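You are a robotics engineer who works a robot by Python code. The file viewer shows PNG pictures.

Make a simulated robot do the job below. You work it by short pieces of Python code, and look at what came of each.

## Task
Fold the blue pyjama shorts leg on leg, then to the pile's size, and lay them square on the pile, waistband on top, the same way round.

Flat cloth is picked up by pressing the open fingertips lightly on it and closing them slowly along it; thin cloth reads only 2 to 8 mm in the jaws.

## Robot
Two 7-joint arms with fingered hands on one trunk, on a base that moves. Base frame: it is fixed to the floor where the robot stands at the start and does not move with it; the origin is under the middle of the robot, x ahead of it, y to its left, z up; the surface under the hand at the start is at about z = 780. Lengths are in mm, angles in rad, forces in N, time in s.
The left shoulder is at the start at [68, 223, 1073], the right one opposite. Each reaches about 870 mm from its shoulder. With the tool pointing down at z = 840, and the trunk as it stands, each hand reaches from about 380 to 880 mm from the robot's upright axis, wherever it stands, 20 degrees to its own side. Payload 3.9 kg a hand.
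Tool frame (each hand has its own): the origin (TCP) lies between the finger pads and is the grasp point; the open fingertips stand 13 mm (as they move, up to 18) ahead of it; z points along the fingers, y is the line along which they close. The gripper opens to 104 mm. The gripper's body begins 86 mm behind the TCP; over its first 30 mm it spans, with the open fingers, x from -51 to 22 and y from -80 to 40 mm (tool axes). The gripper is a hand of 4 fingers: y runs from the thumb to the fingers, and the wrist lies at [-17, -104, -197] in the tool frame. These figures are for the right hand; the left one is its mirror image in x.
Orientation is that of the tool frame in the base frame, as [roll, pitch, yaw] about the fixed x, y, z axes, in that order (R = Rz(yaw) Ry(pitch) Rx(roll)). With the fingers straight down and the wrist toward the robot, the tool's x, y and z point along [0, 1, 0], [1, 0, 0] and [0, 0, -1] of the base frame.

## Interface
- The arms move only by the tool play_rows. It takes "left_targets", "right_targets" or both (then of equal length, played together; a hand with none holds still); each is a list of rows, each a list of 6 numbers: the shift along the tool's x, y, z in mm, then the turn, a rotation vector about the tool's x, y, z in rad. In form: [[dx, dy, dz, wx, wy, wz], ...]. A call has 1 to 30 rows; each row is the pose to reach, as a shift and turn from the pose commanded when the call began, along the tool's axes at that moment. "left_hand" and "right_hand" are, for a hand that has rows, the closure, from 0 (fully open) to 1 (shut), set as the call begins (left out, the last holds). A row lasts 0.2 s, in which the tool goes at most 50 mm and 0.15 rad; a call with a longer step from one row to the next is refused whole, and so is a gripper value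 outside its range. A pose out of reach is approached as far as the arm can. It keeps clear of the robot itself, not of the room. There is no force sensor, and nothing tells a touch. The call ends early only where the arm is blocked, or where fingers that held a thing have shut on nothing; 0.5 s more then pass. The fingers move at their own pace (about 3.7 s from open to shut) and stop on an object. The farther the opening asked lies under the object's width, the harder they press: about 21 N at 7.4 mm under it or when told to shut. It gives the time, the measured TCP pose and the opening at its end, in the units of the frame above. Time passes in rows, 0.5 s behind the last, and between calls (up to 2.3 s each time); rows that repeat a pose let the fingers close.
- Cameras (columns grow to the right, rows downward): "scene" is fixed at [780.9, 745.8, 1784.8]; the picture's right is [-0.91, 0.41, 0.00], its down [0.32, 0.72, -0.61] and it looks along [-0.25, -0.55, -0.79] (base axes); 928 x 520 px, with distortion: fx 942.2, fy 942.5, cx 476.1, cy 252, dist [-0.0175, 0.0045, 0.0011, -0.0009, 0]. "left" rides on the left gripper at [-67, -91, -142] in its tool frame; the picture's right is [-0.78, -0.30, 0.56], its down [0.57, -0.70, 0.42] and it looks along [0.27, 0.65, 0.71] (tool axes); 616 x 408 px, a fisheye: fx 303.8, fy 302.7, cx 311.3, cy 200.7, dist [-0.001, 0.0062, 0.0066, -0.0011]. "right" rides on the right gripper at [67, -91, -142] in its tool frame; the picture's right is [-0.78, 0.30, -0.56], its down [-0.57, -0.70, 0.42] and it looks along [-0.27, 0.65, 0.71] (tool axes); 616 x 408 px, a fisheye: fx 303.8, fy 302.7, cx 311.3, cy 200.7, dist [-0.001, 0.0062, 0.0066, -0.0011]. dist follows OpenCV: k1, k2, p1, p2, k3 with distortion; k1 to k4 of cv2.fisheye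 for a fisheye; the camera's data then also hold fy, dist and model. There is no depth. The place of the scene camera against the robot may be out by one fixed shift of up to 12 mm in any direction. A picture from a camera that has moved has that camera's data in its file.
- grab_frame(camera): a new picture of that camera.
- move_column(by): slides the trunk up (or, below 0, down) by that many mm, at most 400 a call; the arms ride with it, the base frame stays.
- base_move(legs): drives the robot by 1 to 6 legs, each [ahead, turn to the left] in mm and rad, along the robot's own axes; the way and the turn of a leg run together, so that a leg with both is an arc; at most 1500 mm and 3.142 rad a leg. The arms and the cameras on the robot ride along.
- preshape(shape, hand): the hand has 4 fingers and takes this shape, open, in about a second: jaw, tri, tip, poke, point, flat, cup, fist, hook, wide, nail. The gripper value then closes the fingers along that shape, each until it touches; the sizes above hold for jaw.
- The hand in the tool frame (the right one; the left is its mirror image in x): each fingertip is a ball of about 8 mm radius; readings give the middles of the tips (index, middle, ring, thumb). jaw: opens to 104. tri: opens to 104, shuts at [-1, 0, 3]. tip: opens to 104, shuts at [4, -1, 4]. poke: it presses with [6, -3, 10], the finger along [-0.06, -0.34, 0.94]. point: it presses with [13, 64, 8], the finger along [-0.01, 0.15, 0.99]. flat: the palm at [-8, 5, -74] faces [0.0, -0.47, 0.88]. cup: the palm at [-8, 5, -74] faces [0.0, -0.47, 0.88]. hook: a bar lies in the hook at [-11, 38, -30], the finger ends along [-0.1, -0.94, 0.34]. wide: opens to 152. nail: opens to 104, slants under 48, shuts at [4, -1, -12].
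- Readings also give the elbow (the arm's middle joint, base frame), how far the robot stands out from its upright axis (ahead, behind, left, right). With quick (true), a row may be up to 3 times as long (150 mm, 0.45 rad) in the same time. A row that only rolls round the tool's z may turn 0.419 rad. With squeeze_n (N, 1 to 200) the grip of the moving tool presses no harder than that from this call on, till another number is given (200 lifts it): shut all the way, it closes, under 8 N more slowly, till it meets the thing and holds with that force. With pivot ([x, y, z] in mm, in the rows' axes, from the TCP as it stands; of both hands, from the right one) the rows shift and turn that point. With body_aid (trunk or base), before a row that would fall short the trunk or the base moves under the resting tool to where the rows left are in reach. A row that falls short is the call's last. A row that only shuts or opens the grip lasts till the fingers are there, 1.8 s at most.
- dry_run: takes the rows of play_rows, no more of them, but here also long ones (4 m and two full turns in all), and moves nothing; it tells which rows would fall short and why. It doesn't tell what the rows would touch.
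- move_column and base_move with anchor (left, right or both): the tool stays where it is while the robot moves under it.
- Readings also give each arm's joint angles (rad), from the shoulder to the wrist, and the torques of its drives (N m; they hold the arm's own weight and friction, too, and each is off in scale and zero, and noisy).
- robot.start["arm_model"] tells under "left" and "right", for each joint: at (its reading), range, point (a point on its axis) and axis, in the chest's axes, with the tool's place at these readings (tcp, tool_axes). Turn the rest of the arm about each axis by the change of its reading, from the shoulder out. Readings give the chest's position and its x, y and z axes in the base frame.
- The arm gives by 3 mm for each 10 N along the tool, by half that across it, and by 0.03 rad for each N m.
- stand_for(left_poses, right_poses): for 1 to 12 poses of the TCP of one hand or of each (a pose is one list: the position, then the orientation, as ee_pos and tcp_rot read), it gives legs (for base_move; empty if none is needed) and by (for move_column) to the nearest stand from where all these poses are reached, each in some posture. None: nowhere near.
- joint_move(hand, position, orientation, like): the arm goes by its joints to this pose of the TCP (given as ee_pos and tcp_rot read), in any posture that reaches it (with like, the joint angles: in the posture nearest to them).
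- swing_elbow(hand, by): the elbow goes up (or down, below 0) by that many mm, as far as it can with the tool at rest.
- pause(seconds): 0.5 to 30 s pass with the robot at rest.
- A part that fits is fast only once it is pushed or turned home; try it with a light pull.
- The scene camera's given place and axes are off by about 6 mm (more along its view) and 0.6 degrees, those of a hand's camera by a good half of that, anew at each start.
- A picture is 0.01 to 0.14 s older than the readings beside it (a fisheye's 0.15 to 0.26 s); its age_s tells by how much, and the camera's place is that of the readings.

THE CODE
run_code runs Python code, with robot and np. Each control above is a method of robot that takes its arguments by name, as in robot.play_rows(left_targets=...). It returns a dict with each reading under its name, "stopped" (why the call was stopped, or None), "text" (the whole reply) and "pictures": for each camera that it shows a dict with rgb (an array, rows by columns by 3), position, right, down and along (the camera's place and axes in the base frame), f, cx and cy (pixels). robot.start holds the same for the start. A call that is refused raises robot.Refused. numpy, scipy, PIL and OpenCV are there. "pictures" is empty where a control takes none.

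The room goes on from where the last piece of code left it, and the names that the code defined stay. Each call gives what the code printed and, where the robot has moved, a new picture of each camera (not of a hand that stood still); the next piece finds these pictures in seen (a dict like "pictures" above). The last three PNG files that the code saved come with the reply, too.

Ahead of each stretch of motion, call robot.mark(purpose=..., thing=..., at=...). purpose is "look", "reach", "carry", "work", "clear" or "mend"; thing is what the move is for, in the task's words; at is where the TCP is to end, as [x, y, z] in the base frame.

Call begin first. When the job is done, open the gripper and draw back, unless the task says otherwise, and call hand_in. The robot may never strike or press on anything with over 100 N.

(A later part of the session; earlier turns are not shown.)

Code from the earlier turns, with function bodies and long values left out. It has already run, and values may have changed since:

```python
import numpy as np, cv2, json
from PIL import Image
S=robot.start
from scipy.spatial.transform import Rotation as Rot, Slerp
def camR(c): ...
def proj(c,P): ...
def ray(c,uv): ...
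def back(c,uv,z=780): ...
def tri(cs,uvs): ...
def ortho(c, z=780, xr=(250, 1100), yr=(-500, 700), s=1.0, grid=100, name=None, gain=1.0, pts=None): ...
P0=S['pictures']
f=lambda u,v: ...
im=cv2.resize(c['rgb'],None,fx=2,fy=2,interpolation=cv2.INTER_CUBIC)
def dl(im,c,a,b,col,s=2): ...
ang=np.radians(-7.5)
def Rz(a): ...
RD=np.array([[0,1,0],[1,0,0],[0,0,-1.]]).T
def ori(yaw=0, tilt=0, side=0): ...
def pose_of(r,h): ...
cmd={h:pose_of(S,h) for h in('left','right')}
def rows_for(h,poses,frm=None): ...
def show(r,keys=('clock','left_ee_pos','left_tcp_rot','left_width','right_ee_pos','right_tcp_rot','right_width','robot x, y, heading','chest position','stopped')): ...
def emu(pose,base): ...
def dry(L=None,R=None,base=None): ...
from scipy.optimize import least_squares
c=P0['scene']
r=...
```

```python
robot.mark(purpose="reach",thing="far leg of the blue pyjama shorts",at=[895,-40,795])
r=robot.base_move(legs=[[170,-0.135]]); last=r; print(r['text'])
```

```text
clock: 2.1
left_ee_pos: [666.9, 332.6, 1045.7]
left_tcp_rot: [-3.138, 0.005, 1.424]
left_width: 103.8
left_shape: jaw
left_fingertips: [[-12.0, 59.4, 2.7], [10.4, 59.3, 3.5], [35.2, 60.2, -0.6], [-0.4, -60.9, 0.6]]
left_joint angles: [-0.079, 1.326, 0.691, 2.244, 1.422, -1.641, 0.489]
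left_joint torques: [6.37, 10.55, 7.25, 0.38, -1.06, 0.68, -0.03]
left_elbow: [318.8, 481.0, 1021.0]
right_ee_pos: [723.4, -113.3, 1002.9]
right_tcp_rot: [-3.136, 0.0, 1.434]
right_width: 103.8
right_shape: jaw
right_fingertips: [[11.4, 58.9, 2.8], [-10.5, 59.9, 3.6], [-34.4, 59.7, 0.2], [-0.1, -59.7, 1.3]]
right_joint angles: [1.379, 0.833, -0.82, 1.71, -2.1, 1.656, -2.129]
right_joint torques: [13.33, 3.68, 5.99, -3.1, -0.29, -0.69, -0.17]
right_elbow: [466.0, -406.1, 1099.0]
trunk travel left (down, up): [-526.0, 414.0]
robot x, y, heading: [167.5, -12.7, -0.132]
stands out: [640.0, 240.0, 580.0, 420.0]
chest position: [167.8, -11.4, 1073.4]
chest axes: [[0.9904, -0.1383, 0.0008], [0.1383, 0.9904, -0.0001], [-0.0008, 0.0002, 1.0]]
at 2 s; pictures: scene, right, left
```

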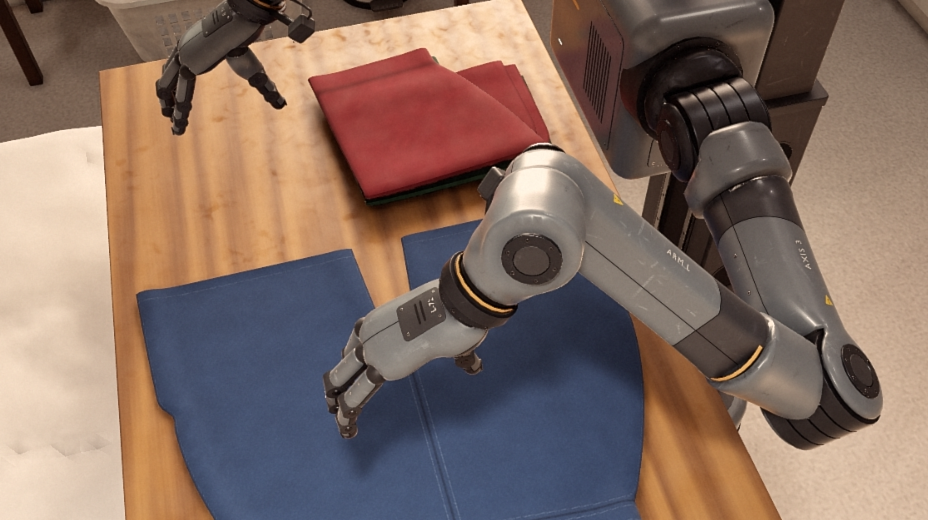

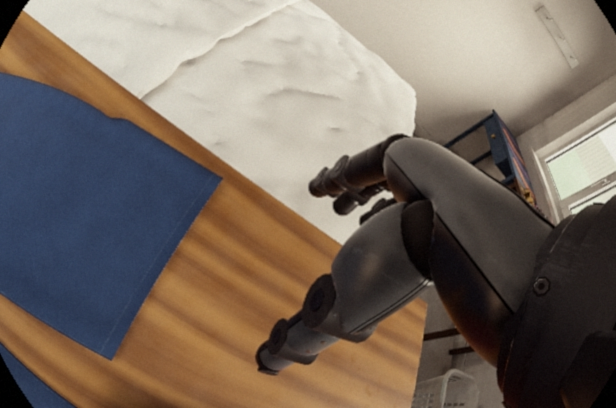

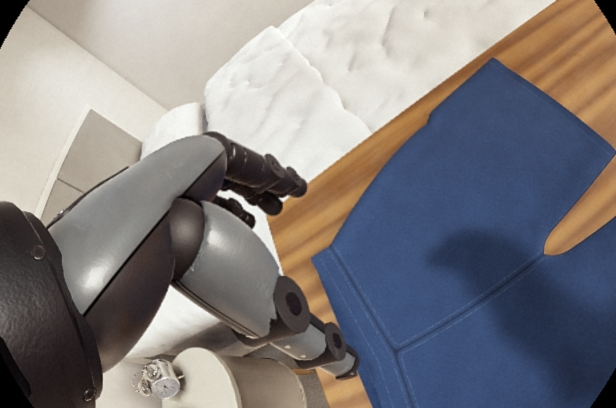

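```python
P1={k:dict(v) for k,v in seen.items()}
def crop(c,u,v,w=40,s=8):
    im=cv2.getRectSubPix(c['rgb'],(2*w+1,2*w+1),(float(u),float(v)))
    im=cv2.resize(im,None,fx=s,fy=s,interpolation=cv2.INTER_CUBIC)
    m=im.shape[0]//2
    cv2.drawMarker(im,(m,m),(0,255,0),cv2.MARKER_CROSS,10,1)
    return im
obs={'hemFar':[(P0['scene'],(136.5,293)),(P0['right'],(317,156)),(P1['right'],(222,178)),(P0['left'],(474,6)),(P1['left'],(494,57))],
     'waistFar':[(P0['right'],(99,20)),(P0['left'],(315,139)),(P1['left'],(311,257))],
     'hemIn':[(P0['scene'],(351.5,248.5)),(P0['right'],(232,272)),(P1['right'],(111,360)),(P0['left'],(562,67))]}
rows=[]
for k,o in obs.items():
    print(k,tri([a for a,b in o],[b for a,b in o]))
    t=[crop(a,*b,w=20,s=7) for a,b in o]
    while len(t)<5:t.append(np.zeros_like(t[0]))
    rows.append(np.hstack(t))
Image.fromarray(np.vstack(rows)).save('a.png')
ortho(P1['scene'],z=815,xr=(220,650),yr=(-430,0),s=2.4,grid=50,name='b.png')
Image.fromarray(P1['scene']['rgb'][30:230,290:580]).resize((1450,1000),Image.LANCZOS).save('c.png')
print(tri([P0['scene'],P0['right']],[(308,78),(402,384)]),tri([P0['scene'],P0['right']],[(365,197),(263,322)]))
```

```text
hemFar (array([892.75982006, -63.73873834, 795.51479929]), [2.4, 5.1, 2.1, 2.0, 3.7])
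waistFar (array([841.9120114 , 422.75660803, 795.52861608]), [4.1, 1.1, 3.2])
hemIn (array([618.84650284, -26.68230622, 788.61216616]), [2.4, 1.1, 0.4, 2.0])
(array([ 573.7746872 , -336.43447571,  816.45791785]), [0.1, 0.1]) (array([574.74367131, -85.02103889, 808.20270515]), [0.1, 0.1])
at 2 s; pictures: a.png, b.png, c.png
```

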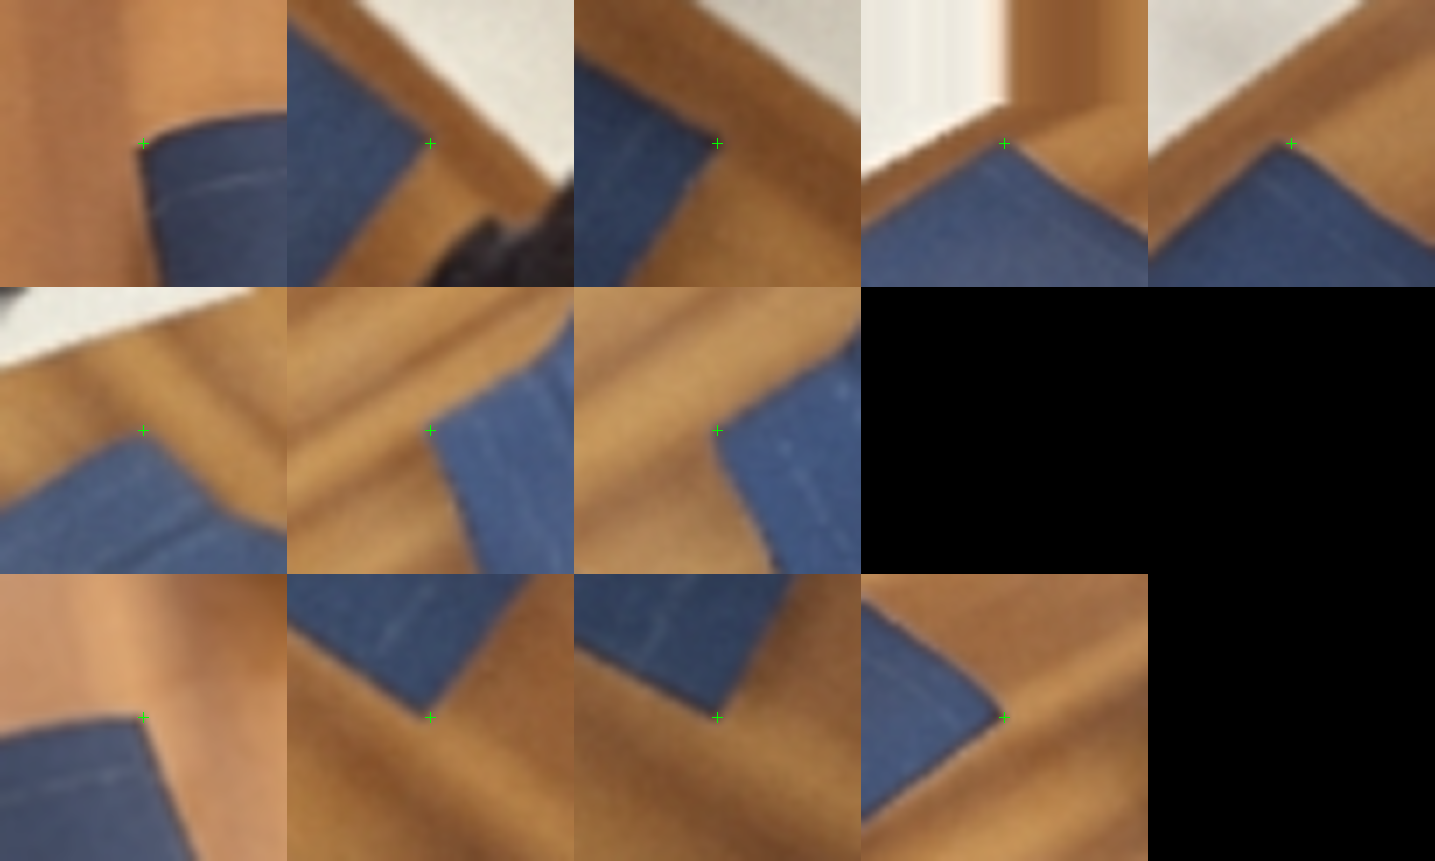

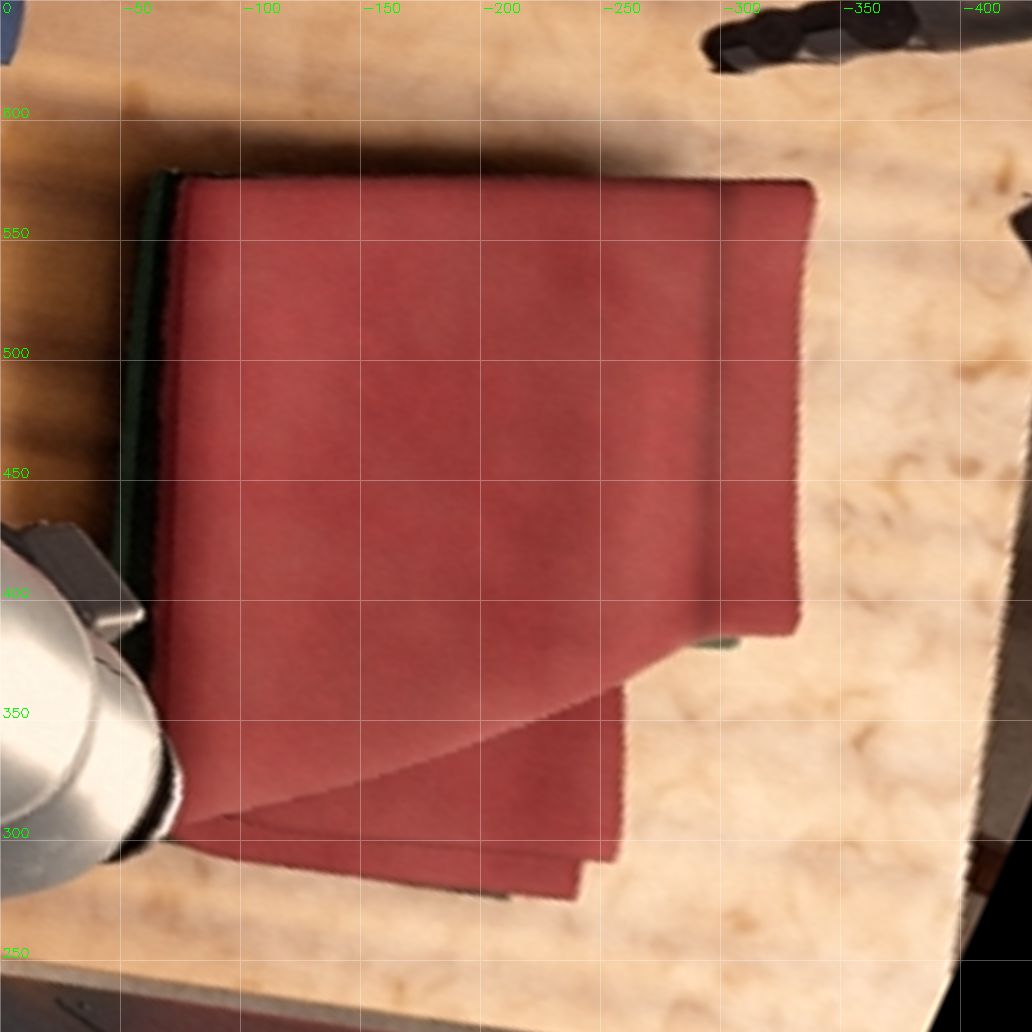

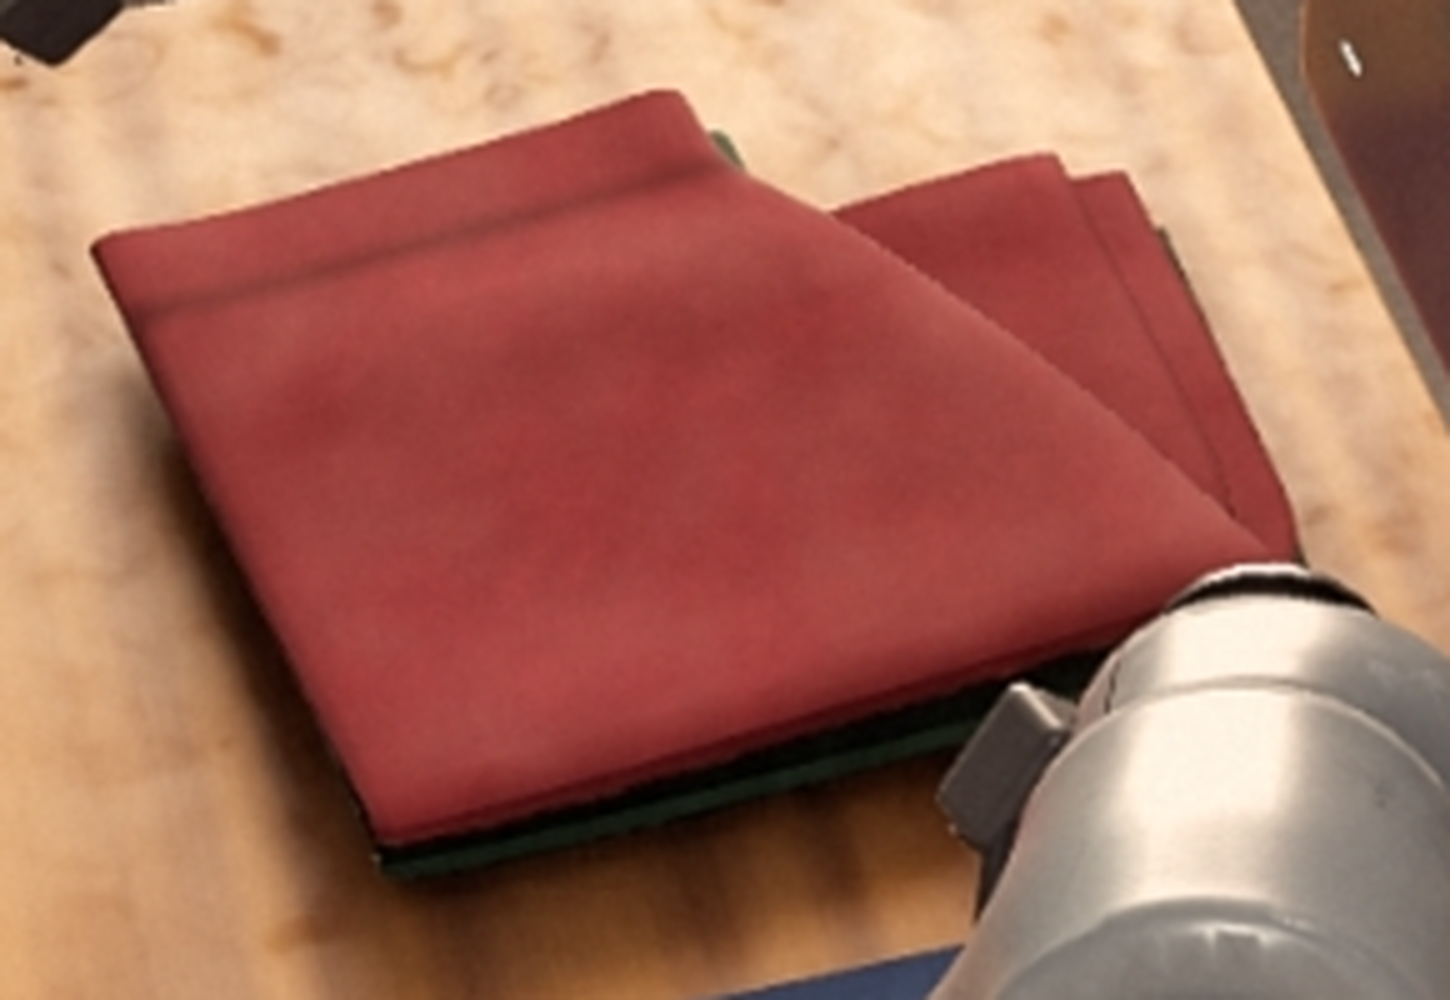

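```python
A=-0.1405; O=np.array([611,163.])
eu=np.array([-np.sin(A),np.cos(A)]); ev=np.array([np.cos(A),np.sin(A)])
def W(u,v,z): return np.r_[O+u*eu+v*ev,z]
def UV(p): d=np.asarray(p)[...,:2]-O; return np.stack([d@eu,d@ev],-1)
def sync(r,hs=('left','right')):
    for h in hs: cmd[h]=pose_of(r,h)
sync(last)
from scipy.interpolate import CubicSpline, PchipInterpolator
def path(h,wps,n,ease=True,frm=None):
    # smooth path from the commanded pose through waypoints, n rows
    ps=[frm or cmd[h]]+[(np.asarray(p,float),R) for p,R in wps]
    P=np.array([p for p,R in ps]); Rs=Rot.from_matrix([R for p,R in ps])
    d=[max(np.linalg.norm(P[i+1]-P[i]),333*(Rs[i].inv()*Rs[i+1]).magnitude(),1e-3) for i in range(len(ps)-1)]
    s=np.r_[0,np.cumsum(d)]; s/=s[-1]
    t=np.arange(1,n+1)/n
    if ease: t=0.5*t+0.5*(3*t**2-2*t**3)
    t=np.clip(t,0,1)
    f=PchipInterpolator(s,P); g=Slerp(s,Rs)
    return [(f(x),g(x).as_matrix()) for x in t]
def play(L=None,R=None,lh=None,rh=None,**kw):
    global last
    if L: kw['left_targets']=rows_for('left',L)
    if R: kw['right_targets']=rows_for('right',R)
    if lh is not None: kw['left_hand']=lh
    if rh is not None: kw['right_hand']=rh
    r=robot.play_rows(**kw); last=r
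    if L: cmd['left']=L[-1]
    if R: cmd['right']=R[-1]
    for h,q in(('left',L),('right',R)):
        if q:
            p,M=pose_of(r,h)
            print(h,'pos',p.round(1),'err',(p-cmd[h][0]).round(1),'rot err',Rot.from_matrix(M@cmd[h][1].T).as_rotvec().round(3),'w',r[h+'_width'])
            print('   tips',tips(r,h).round(1).tolist(),'tq',r[h+'_joint torques'])
    print('t',r['clock'],'stopped',r['stopped'])
    if r['stopped']: print(r['text'])
    return r
def tips(r,h):
    p,M=pose_of(r,h); return p+np.array(r[h+'_fingertips'])@M.T
L=path('left',[(W(262,150,940),ori(A)),(W(263,172,850),ori(A))],10)
R=path('right',[(W(-160,260,925),ori(A)),(W(-158,289,850),ori(A))],10)
print(dry(L,R)['text'])
robot.mark(purpose="reach",thing="far side seam of the blue pyjama shorts",at=R[-1][0].round().tolist())
r=play(L,R,0.48,0.48)
print(r['left_fingertips'],r['right_fingertips'])
```

```text
every row is in reach
left fingertips at the last pose, as now bent (base frame): [[876.0, 379.0, 847.0], [880.0, 402.0, 846.0], [883.0, 425.0, 850.0], [759.0, 407.0, 849.0]]
right fingertips at the last pose, as now bent (base frame): [[936.0, -31.0, 846.0], [934.0, -53.0, 845.0], [930.0, -77.0, 849.0], [816.0, -26.0, 849.0]]
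left pos [818.8 398.6 849.1] err [ 0.7 -0.7 -0.9] rot err [-0.003  0.001  0.005] w 53.0
   tips [[851.6, 384.4, 845.2], [855.1, 404.5, 845.2], [857.7, 426.1, 848.7], [783.8, 402.8, 845.6]] tq [10.17, 12.82, 9.6, 3.16, -0.98, 0.8, -0.01]
right pos [875.3 -34.  849.2] err [ 0.3 -0.1 -0.8] rot err [-0.004  0.002  0.003] w 54.2
   tips [[911.2, -28.6, 844.9], [908.5, -49.2, 845.0], [905.4, -71.5, 849.2], [839.3, -28.2, 846.6]] tq [16.84, 3.45, 4.22, -0.49, -0.03, -0.58, 0.0]
t 4.5 stopped None
[[-9.6, 34.4, 3.9], [10.8, 35.2, 3.9], [32.5, 34.8, 0.3], [-0.6, -35.2, 3.5]] [[10.3, 34.8, 4.2], [-10.5, 35.0, 4.2], [-33.0, 35.0, 0.1], [0.8, -36.4, 2.7]]
at 4 s; pictures: scene, right, left
```

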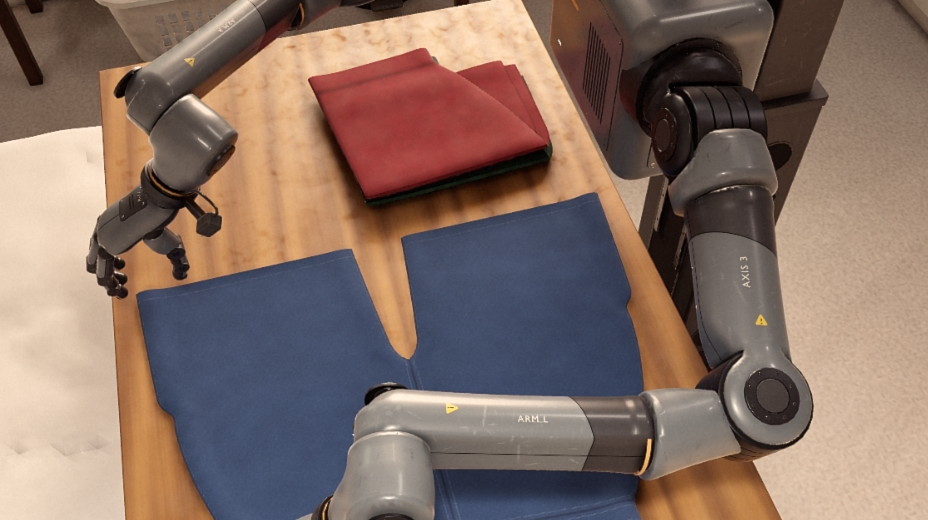

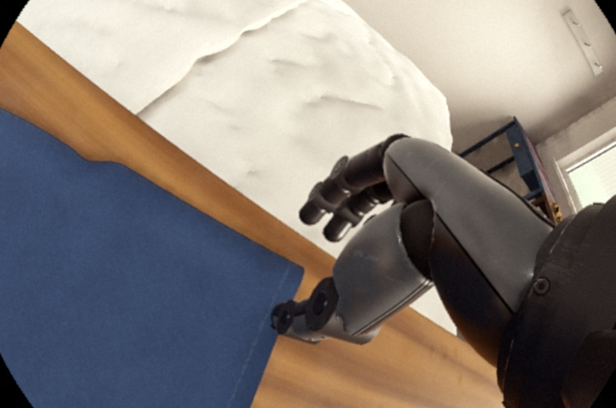

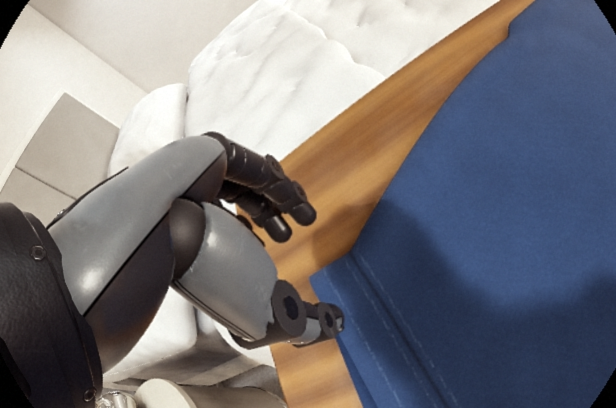

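```python
P2={k:dict(v) for k,v in seen.items()}
def overlay(c,pts,s=2,cols=None,box=None):
    im=cv2.resize(c['rgb'],None,fx=s,fy=s,interpolation=cv2.INTER_CUBIC)
    for i,p in enumerate(pts):
        q=((proj(c,p)+.5)*s-.5).round().astype(int)
        cv2.circle(im,tuple(map(int,q)),3,cols[i] if cols else (0,255,0),-1)
    if box: im=im[box[1]*s:box[3]*s,box[0]*s:box[2]*s]
    return im
ims=[]
for h in('left','right'):
    T=tips(last,h); D=T.copy(); D[:,2]=789
    ims.append(overlay(P2[h],list(T)+list(D),s=4,cols=[(255,0,0)]*4+[(0,255,0)]*4,box=(220,170,410,380)))
Image.fromarray(np.hstack(ims)).save('a.png')
T=tips(last,'right'); D=T.copy(); D[:,2]=789
Image.fromarray(overlay(P2['scene'],list(T)+list(D),s=6,cols=[(255,0,0)]*4+[(0,255,0)]*4,box=(70,220,230,360))).save('b.png')
print(tri([P0['right'],P1['right'],P2['right']],[(317,156),(222,178),(304,268)]))
print(tri([P0['left'],P1['left'],P2['left']],[(315,139),(311,257),(309,277)]))
# table far edge as a 3D line from all views
def edge_pts(c,a,b,n=15,w=5):
    g=cv2.GaussianBlur(c['rgb'].astype(np.float32),(0,0),0.8)[...,2]
    a=np.array(a,float);b=np.array(b,float);out=[]
    Q=np.linspace(a,b,n);U=proj(c,Q);U2=proj(c,Q+(b-a)*1e-3)
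    for u,u2 in zip(U,U2):
        t=(u2-u)/np.linalg.norm(u2-u);nn=np.array([-t[1],t[0]]);ss=np.arange(-w,w+.01,.25)
        xy=(u+ss[:,None]*nn).astype(np.float32)
        if xy.min()<3 or xy[:,0].max()>g.shape[1]-3 or xy[:,1].max()>g.shape[0]-3: continue
        v=cv2.remap(g,xy[None,:,0],xy[None,:,1],cv2.INTER_CUBIC)[0]
        d=np.abs(np.gradient(v))
        if abs(v[0]-v[-1])>60 and min(v[0],v[-1])>15: out.append(u+((d**3*ss).sum()/(d**3).sum())*nn)
    return np.array(out)
def fe(y): return [939+0.143*y,y,780]
E={}
for nm,c,y0,y1 in[('s',P0['scene'],-350,200),('r0',P0['right'],-60,350),('r1',P1['right'],-120,300),('r2',P2['right'],0,250),('l0',P0['left'],-50,450),('l1',P1['left'],-100,430),('l2',P2['left'],50,400)]:
    E[nm]=(c,edge_pts(c,fe(y0),fe(y1),w=8))
    for z in(770,780,790):
        B=back(c,E[nm][1],z); print(nm,z,len(B),np.median(B[:,0]-0.143*B[:,1]).round(1),end=' | ')
    print(np.polyfit(B[:,1],B[:,0],1)[0].round(4))
```

```text
(array([901.70645086, -64.39789859, 782.66901785]), [1.4, 1.7, 1.4])
(array([842.75128457, 423.57115132, 798.003739  ]), [2.3, 1.8, 3.2])
s 770 15 942.8 | s 780 15 940.2 | s 790 15 937.5 | 0.1446
r0 770 15 948.5 | r0 780 15 935.8 | r0 790 15 923.0 | 0.136
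r1 770 15 946.5 | r1 780 15 938.6 | r1 790 15 930.7 | 0.1339
r2 770 15 947.8 | r2 780 15 940.6 | r2 790 15 933.4 | 0.1376
l0 770 15 966.1 | l0 780 15 950.3 | l0 790 15 934.6 | 0.1374
l1 770 13 958.2 | l1 780 13 948.0 | l1 790 13 937.7 | 0.1359
l2 770 13 961.3 | l2 780 13 948.2 | l2 790 13 935.1 | 0.1298
at 4 s; pictures: a.png, b.png
```

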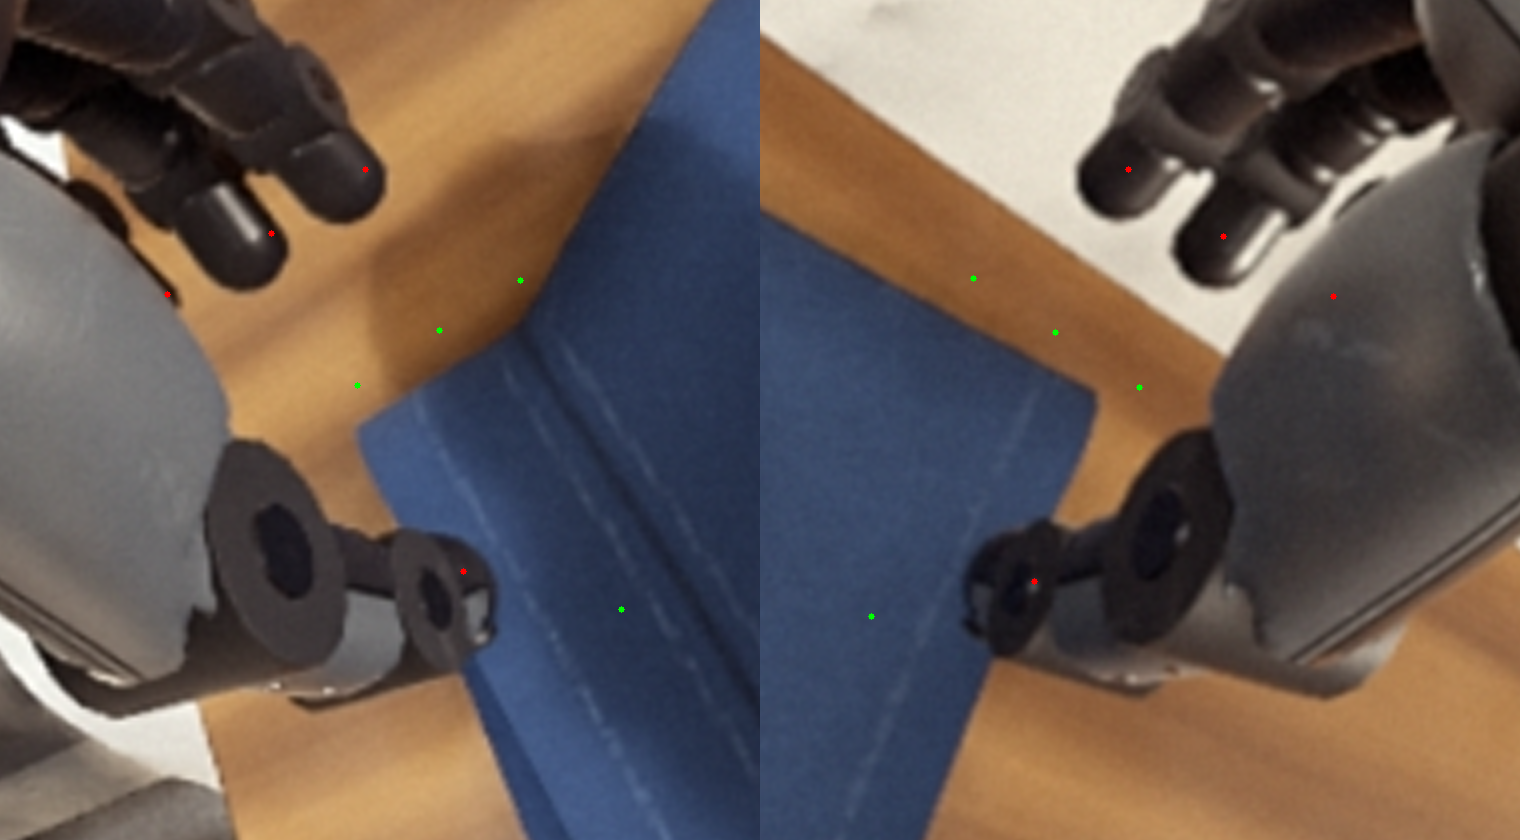

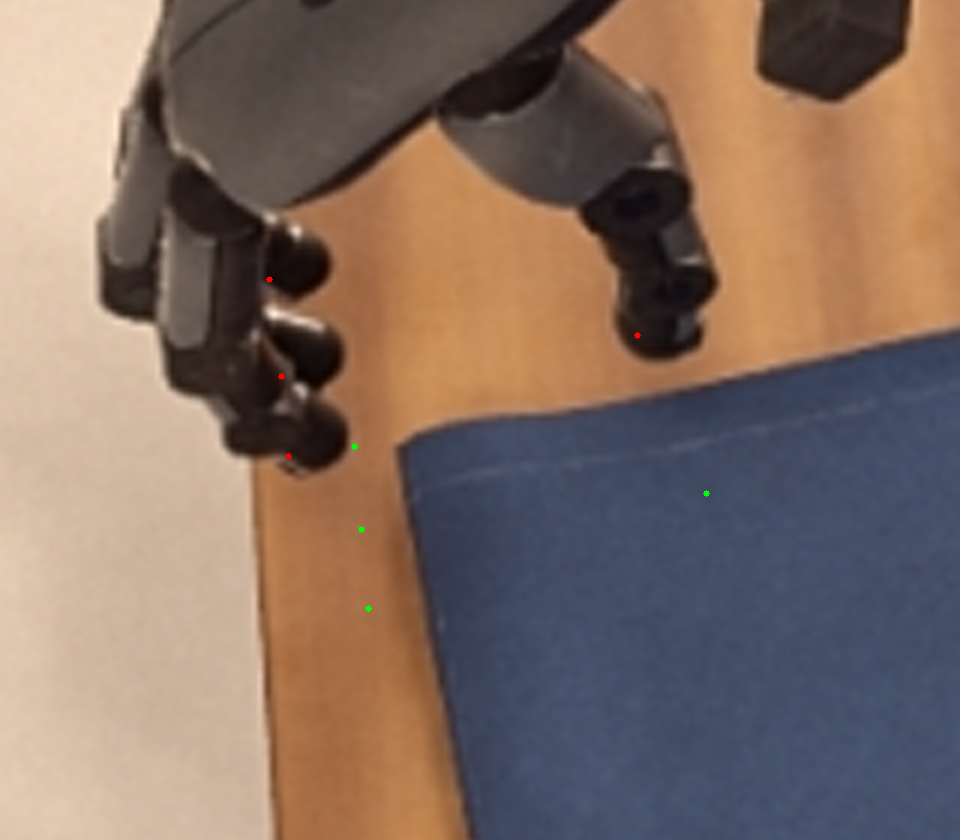

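```python
L=path('left',[(W(262,172,792),ori(A))],5)
R=path('right',[(W(-157,290,792),ori(A))],5)
robot.mark(purpose="reach",thing="far side seam of the blue pyjama shorts",at=R[-1][0].round().tolist())
r=play(L,R)
print(r['left_fingertips'],r['right_fingertips'])
```

```text
left pos [819.  397.6 795.8] err [ 1.  -0.7  3.8] rot err [-0.002  0.001  0.005] w 53.0
   tips [[851.8, 383.4, 791.9], [855.3, 403.5, 791.9], [857.9, 425.1, 795.4], [784.0, 401.8, 792.3]] tq [8.09, 11.05, 6.8, 2.67, -0.46, 0.14, -0.09]
right pos [876.4 -32.8 795. ] err [0.2 0.3 3. ] rot err [0.001 0.004 0.001] w 54.0
   tips [[912.3, -27.4, 790.7], [909.6, -48.1, 790.7], [906.5, -70.4, 794.8], [840.5, -26.9, 792.4]] tq [13.87, 2.37, 2.92, -1.87, 0.05, 0.01, -0.24]
t 6.0 stopped None
[[-9.6, 34.4, 3.9], [10.8, 35.2, 3.9], [32.5, 34.8, 0.3], [-0.6, -35.2, 3.5]] [[10.3, 34.8, 4.2], [-10.5, 35.0, 4.2], [-33.0, 35.0, 0.1], [0.8, -36.4, 2.7]]
at 6 s; pictures: scene, right, left
```

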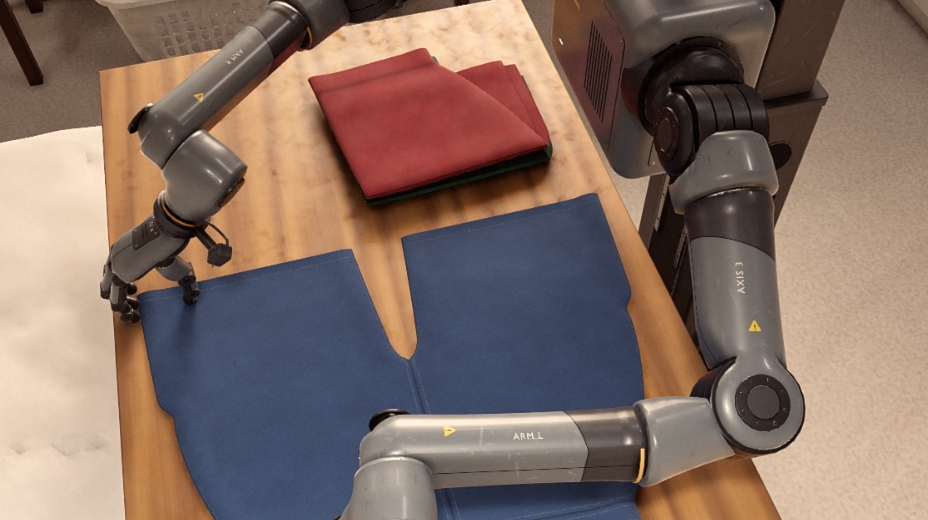

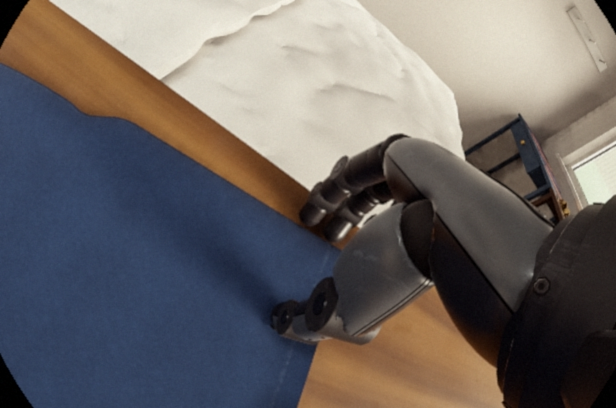

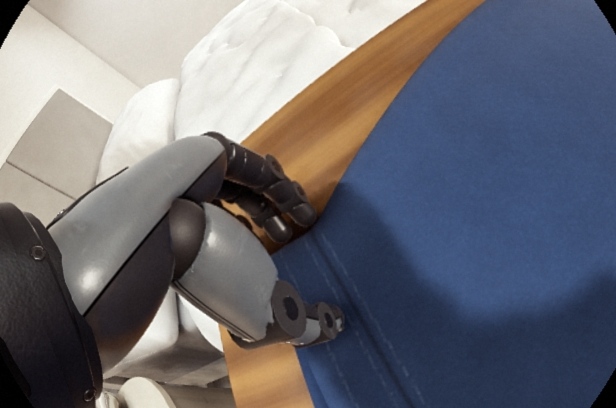

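```python
k=[min(1,(i+1.5)/9) for i in range(12)]
L=[(W(262,172-24*t,793),ori(A)) for t in k]
R=[(W(-157,290-24*t,792.5),ori(A)) for t in k]
robot.mark(purpose="work",thing="pinch the far side seam of the blue pyjama shorts",at=R[-1][0].round().tolist())
r=play(L,R,1,1)
print(r['left_fingertips'],r['right_fingertips'])
def zoom(p=None,name='a.png',s=4,box=(190,150,430,390)):
    p=p or last['pictures']
    Image.fromarray(np.hstack([overlay(p[h],[],s=s,box=box) for h in('left','right') if h in p])).save(name)
zoom()
Image.fromarray(overlay(last['pictures']['scene'],[],s=6,box=(80,220,260,380))).save('b.png')
```

```text
left pos [795.  400.4 796.6] err [ 0.8 -1.3  3.6] rot err [-0.003 -0.003  0.003] w 0.0
   tips [[800.1, 392.8, 791.9], [801.4, 410.8, 791.8], [799.8, 429.5, 796.8], [783.5, 402.5, 792.2]] tq [6.58, 11.66, 7.18, 1.67, -0.98, 0.01, -0.12]
right pos [852.8 -29.5 796. ] err [0.4 0.2 3.5] rot err [-0.    -0.002  0.001] w 0.0
   tips [[856.9, -23.0, 792.4], [855.4, -41.6, 791.8], [849.1, -57.8, 796.6], [839.9, -25.9, 793.4]] tq [12.34, 3.27, 2.92, -1.28, -0.07, 0.04, -0.27]
t 8.6 stopped None
[[-6.8, 6.1, 4.7], [11.2, 4.9, 4.8], [29.5, 0.8, -0.3], [0.5, -11.7, 4.4]] [[7.0, 3.1, 3.6], [-11.6, 4.3, 4.2], [-28.5, 0.3, -0.6], [1.8, -13.3, 2.6]]
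Traceback (most recent call last):
  File "code11", line 11, in <module>
    zoom()
    ~~~~^^
  File "code11", line 10, in zoom
    Image.fromarray(np.hstack([overlay(p[h],[],s=s,box=box) for h in('left','right') if h in p])).save(name)
                    ~~~~~~~~~^^^^^^^^^^^^^^^^^^^^^^^^^^^^^^^^^^^^^^^^^^^^^^^^^^^^^^^^^^^^^^^^^^^
ValueError: need at least one array to concatenate
at 9 s; pictures: scene, right, left
```

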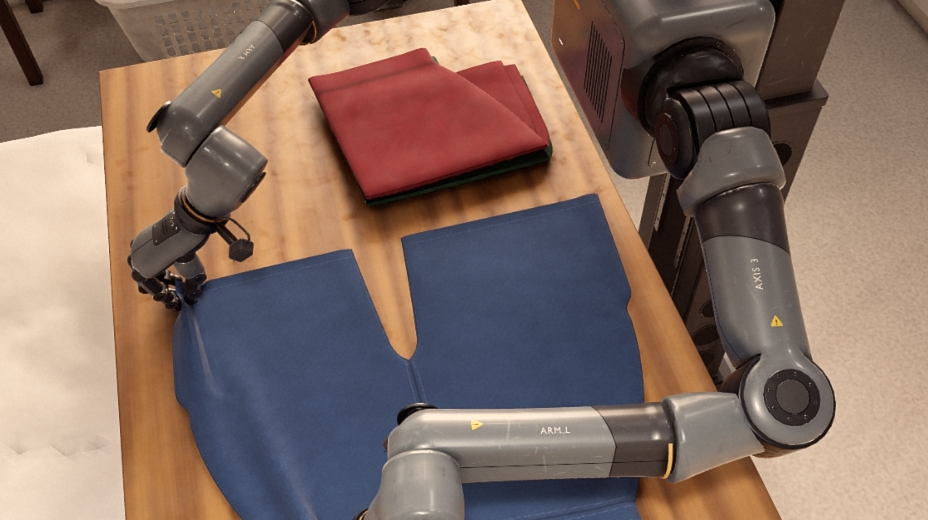

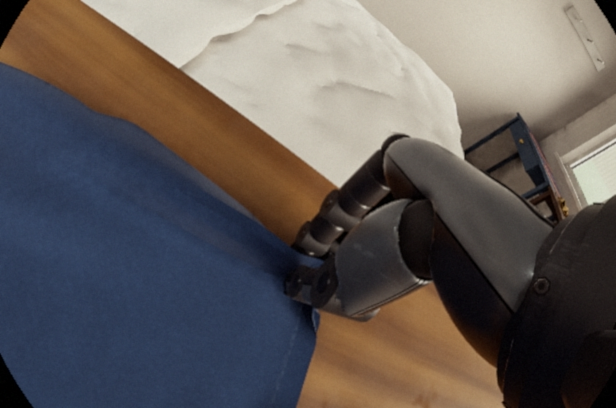

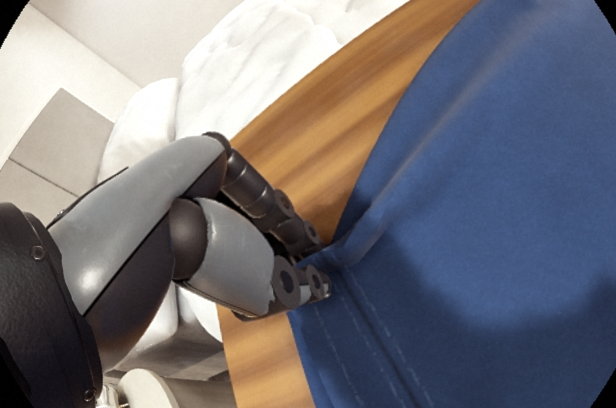

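```python
def zoom(p=None,name='a.png',s=4,box=(190,150,430,390)):
    p=p or seen
    Image.fromarray(np.hstack([overlay(p[h],[],s=s,box=box) for h in('left','right') if h in p])).save(name)
zoom(s=5,box=(230,180,390,360))
Image.fromarray(overlay(seen['scene'],[],s=6,box=(100,220,280,420))).save('b.png')
```

```text
at 9 s; pictures: a.png, b.png
```

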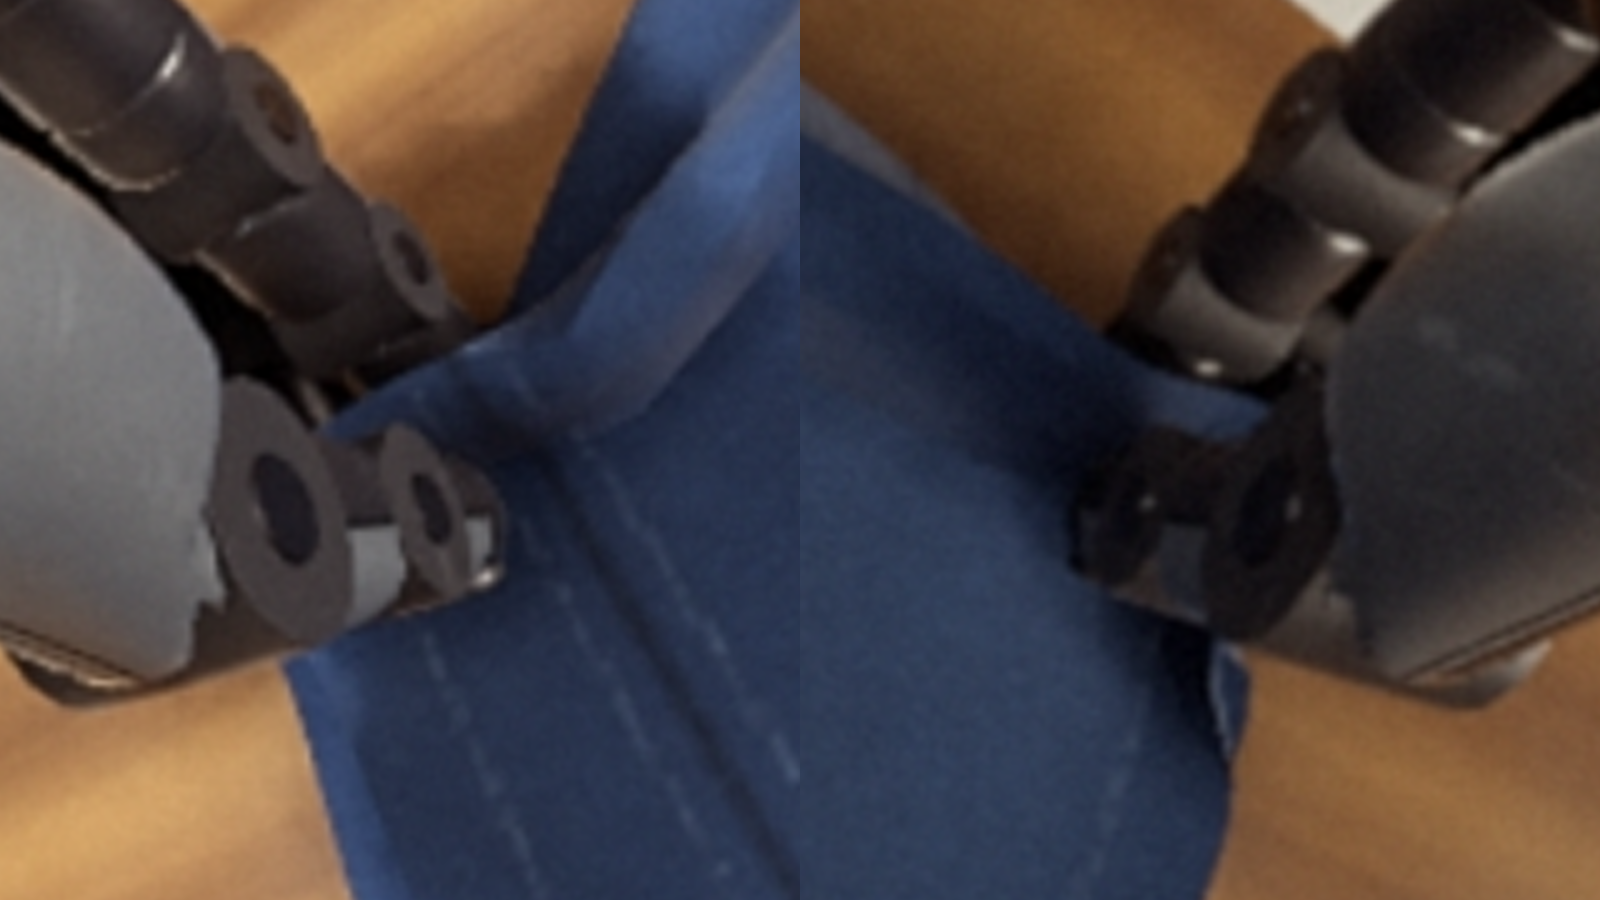

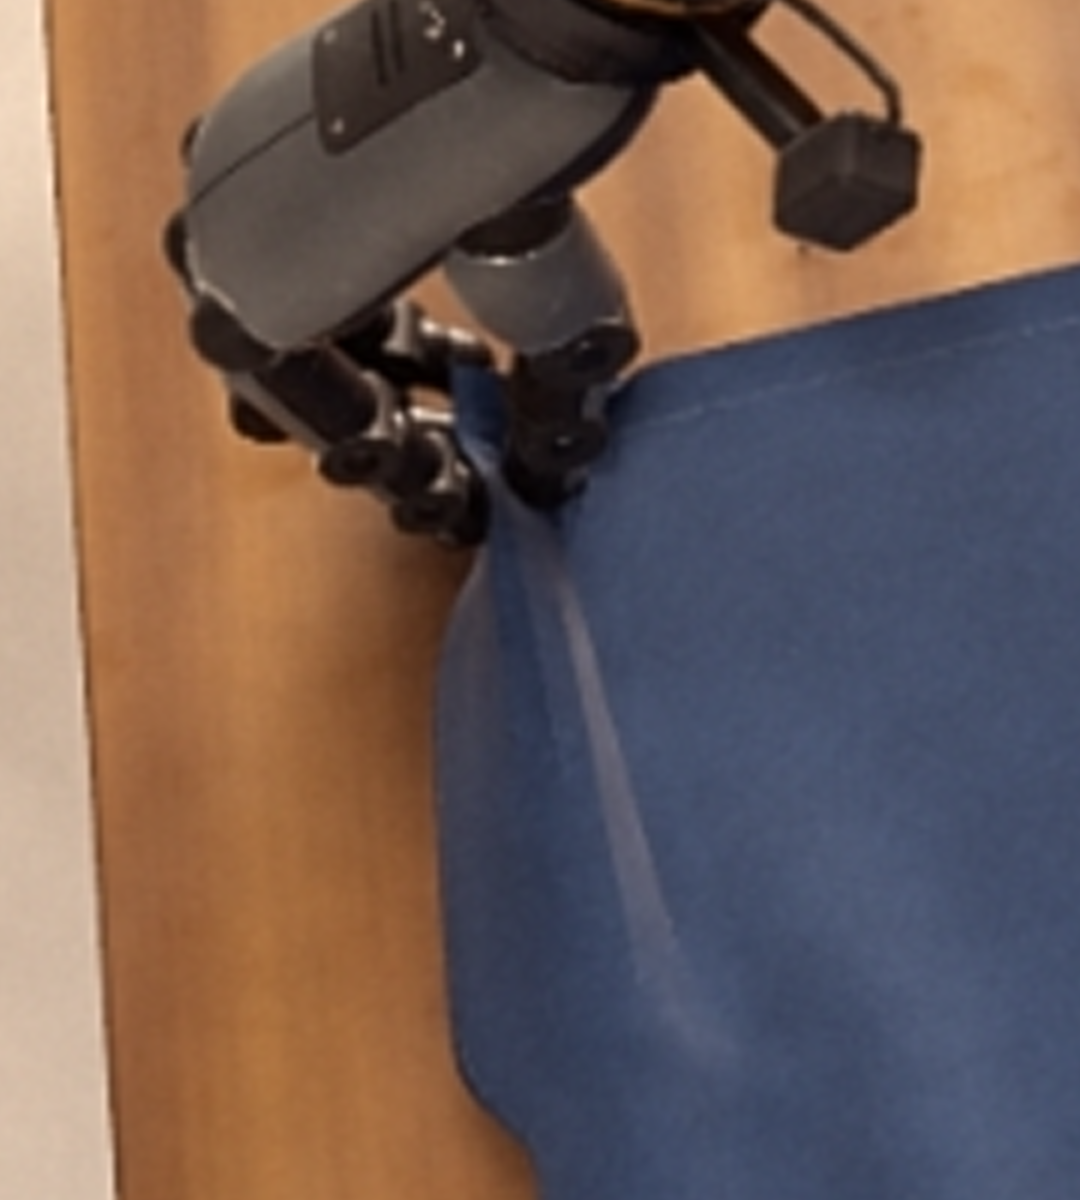

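```python
def ease(n,a=0.5):
    t=np.arange(1,n+1)/n; return (1-a)*t+a*(3*t**2-2*t**3)
def arc1(u,Rr,th,k=0.955,tilt=0,z0=793):
    rr=Rr*(1-(1-k)*np.sin(th)**0.5) if th<np.pi-1e-6 else Rr
    return (W(u,rr*np.cos(th),z0+rr*np.sin(th)-3*np.sin(th)),ori(A,tilt))
th=ease(14)*np.pi/2
L=[arc1(262,148,t) for t in th]; R=[arc1(-157,266,t) for t in th]
print(dry(L,R)['text'])
robot.mark(purpose="work",thing="fold the blue pyjama shorts leg on leg",at=R[-1][0].round().tolist())
r=play(L,R)
```

```text
every row is in reach
left fingertips at the last pose, as now bent (base frame): [[653.0, 414.0, 926.0], [655.0, 432.0, 926.0], [653.0, 451.0, 931.0], [637.0, 424.0, 927.0]]
right fingertips at the last pose, as now bent (base frame): [[594.0, 14.0, 1040.0], [592.0, -4.0, 1040.0], [586.0, -21.0, 1044.0], [577.0, 10.0, 1041.0]]
left pos [648.4 422.5 931. ] err [ 0.7  0.1 -0.3] rot err [-0.001 -0.004  0.001] w 0.0
   tips [[653.5, 414.9, 926.3], [654.8, 432.9, 926.2], [653.3, 451.6, 931.3], [636.9, 424.6, 926.6]] tq [2.96, 9.43, 8.66, 1.18, -1.22, 0.57, -0.1]
right pos [ 589.8    8.  1043.1] err [ 0.8  0.5 -0.9] rot err [ 0.     0.001 -0.001] w 0.0
   tips [[594.0, 14.0, 1039.8], [592.4, -4.1, 1038.9], [586.1, -20.3, 1043.7], [579.2, 9.0, 1040.4]] tq [10.97, 4.18, 6.05, -4.98, -0.16, 0.2, -0.23]
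t 11.9 stopped None
at 12 s; pictures: scene, right, left
```

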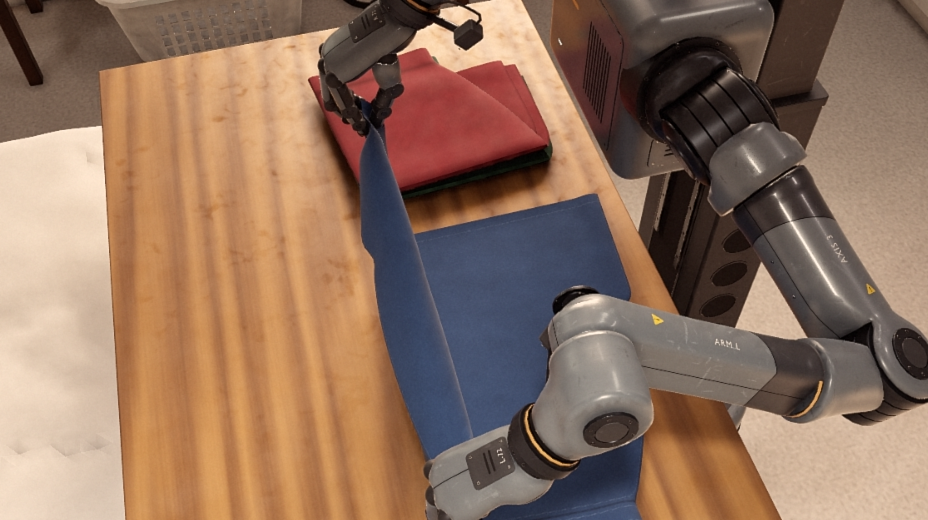

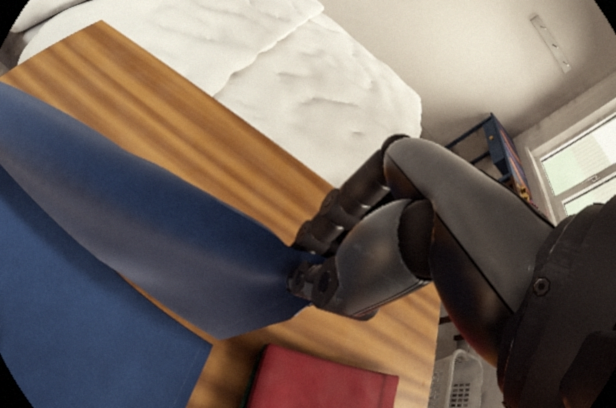

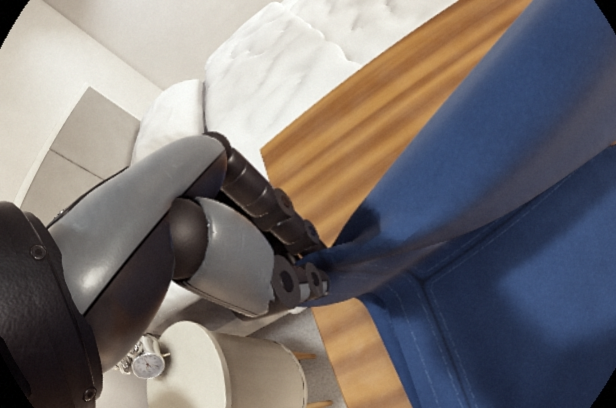

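```python
P3={k:dict(v) for k,v in seen.items()}
def base_now(r=None):
    r=r or last; ax=np.array(r['chest axes']); cp=r['chest position']
    return np.array([cp[0],cp[1],np.arctan2(ax[1,0],ax[0,0])])
print(base_now(),last['chest position'])
def emu(pose,base):
    b0=base_now(); p,R=pose
    dz=base[3] if len(base)>3 else 0
    M=Rz(b0[2]-base[2]); return M@(np.asarray(p,float)-[base[0],base[1],dz])+[b0[0],b0[1],0],M@R
def backed(d,dz=0):
    b=base_now(); return (b[0]-d*np.cos(b[2]),b[1]-d*np.sin(b[2]),b[2],dz)
def second(tl,n=14):
    e=ease(n); out=[]
    for u,Rr in((262,148),(-157,266)):
        q=[]
        for t in e:
            th=np.pi/2*(1+t); rr=Rr*(0.955+0.045*t**2)
            q.append((W(u,rr*np.cos(th)-0*t,790+rr*np.sin(th)+18*t**2),ori(A,tl*min(1,t*1.3))))
        out.append(q)
    return out
for d in(200,220,240,260):
    for tl in(0.3,0.45):
        L,R=second(tl); 
        R2=R[:-1]+[(R[-1][0]-25*np.r_[ev,0],R[-1][1])]
        print(d,tl,dry(L,R2,backed(d))['text'].split('left fingertips')[0])
```

```text
[ 1.6910000e+02 -1.1500000e+01  1.3884242e-01] [169.1, -11.5, 1073.7]
200 0.3 right hand would fall short: row 14 (row 14: the arm would meet the robot's body; short by 25.0 mm and 0.0 rad; the last pose is in reach with the trunk moved by 100.0 mm; with body_aid the robot looks for a place from which the rows are in reach)

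200 0.45 right hand would fall short: row 11, 12, 13, 14 (row 11: the arm would meet the robot's body; short by 7.0 mm and 0.0 rad; the last pose is in reach with the trunk moved by 100.0 mm; with body_aid the robot looks for a place from which the rows are in reach)

220 0.3 every row is in reach

220 0.45 right hand would fall short: row 14 (row 14: the arm would meet the robot's body; short by 25.0 mm and 0.0 rad; the last pose is in reach with the trunk moved by 100.0 mm; with body_aid the robot looks for a place from which the rows are in reach)

240 0.3 every row is in reach

240 0.45 every row is in reach

260 0.3 every row is in reach

260 0.45 every row is in reach
at 14 s; pictures: scene
```

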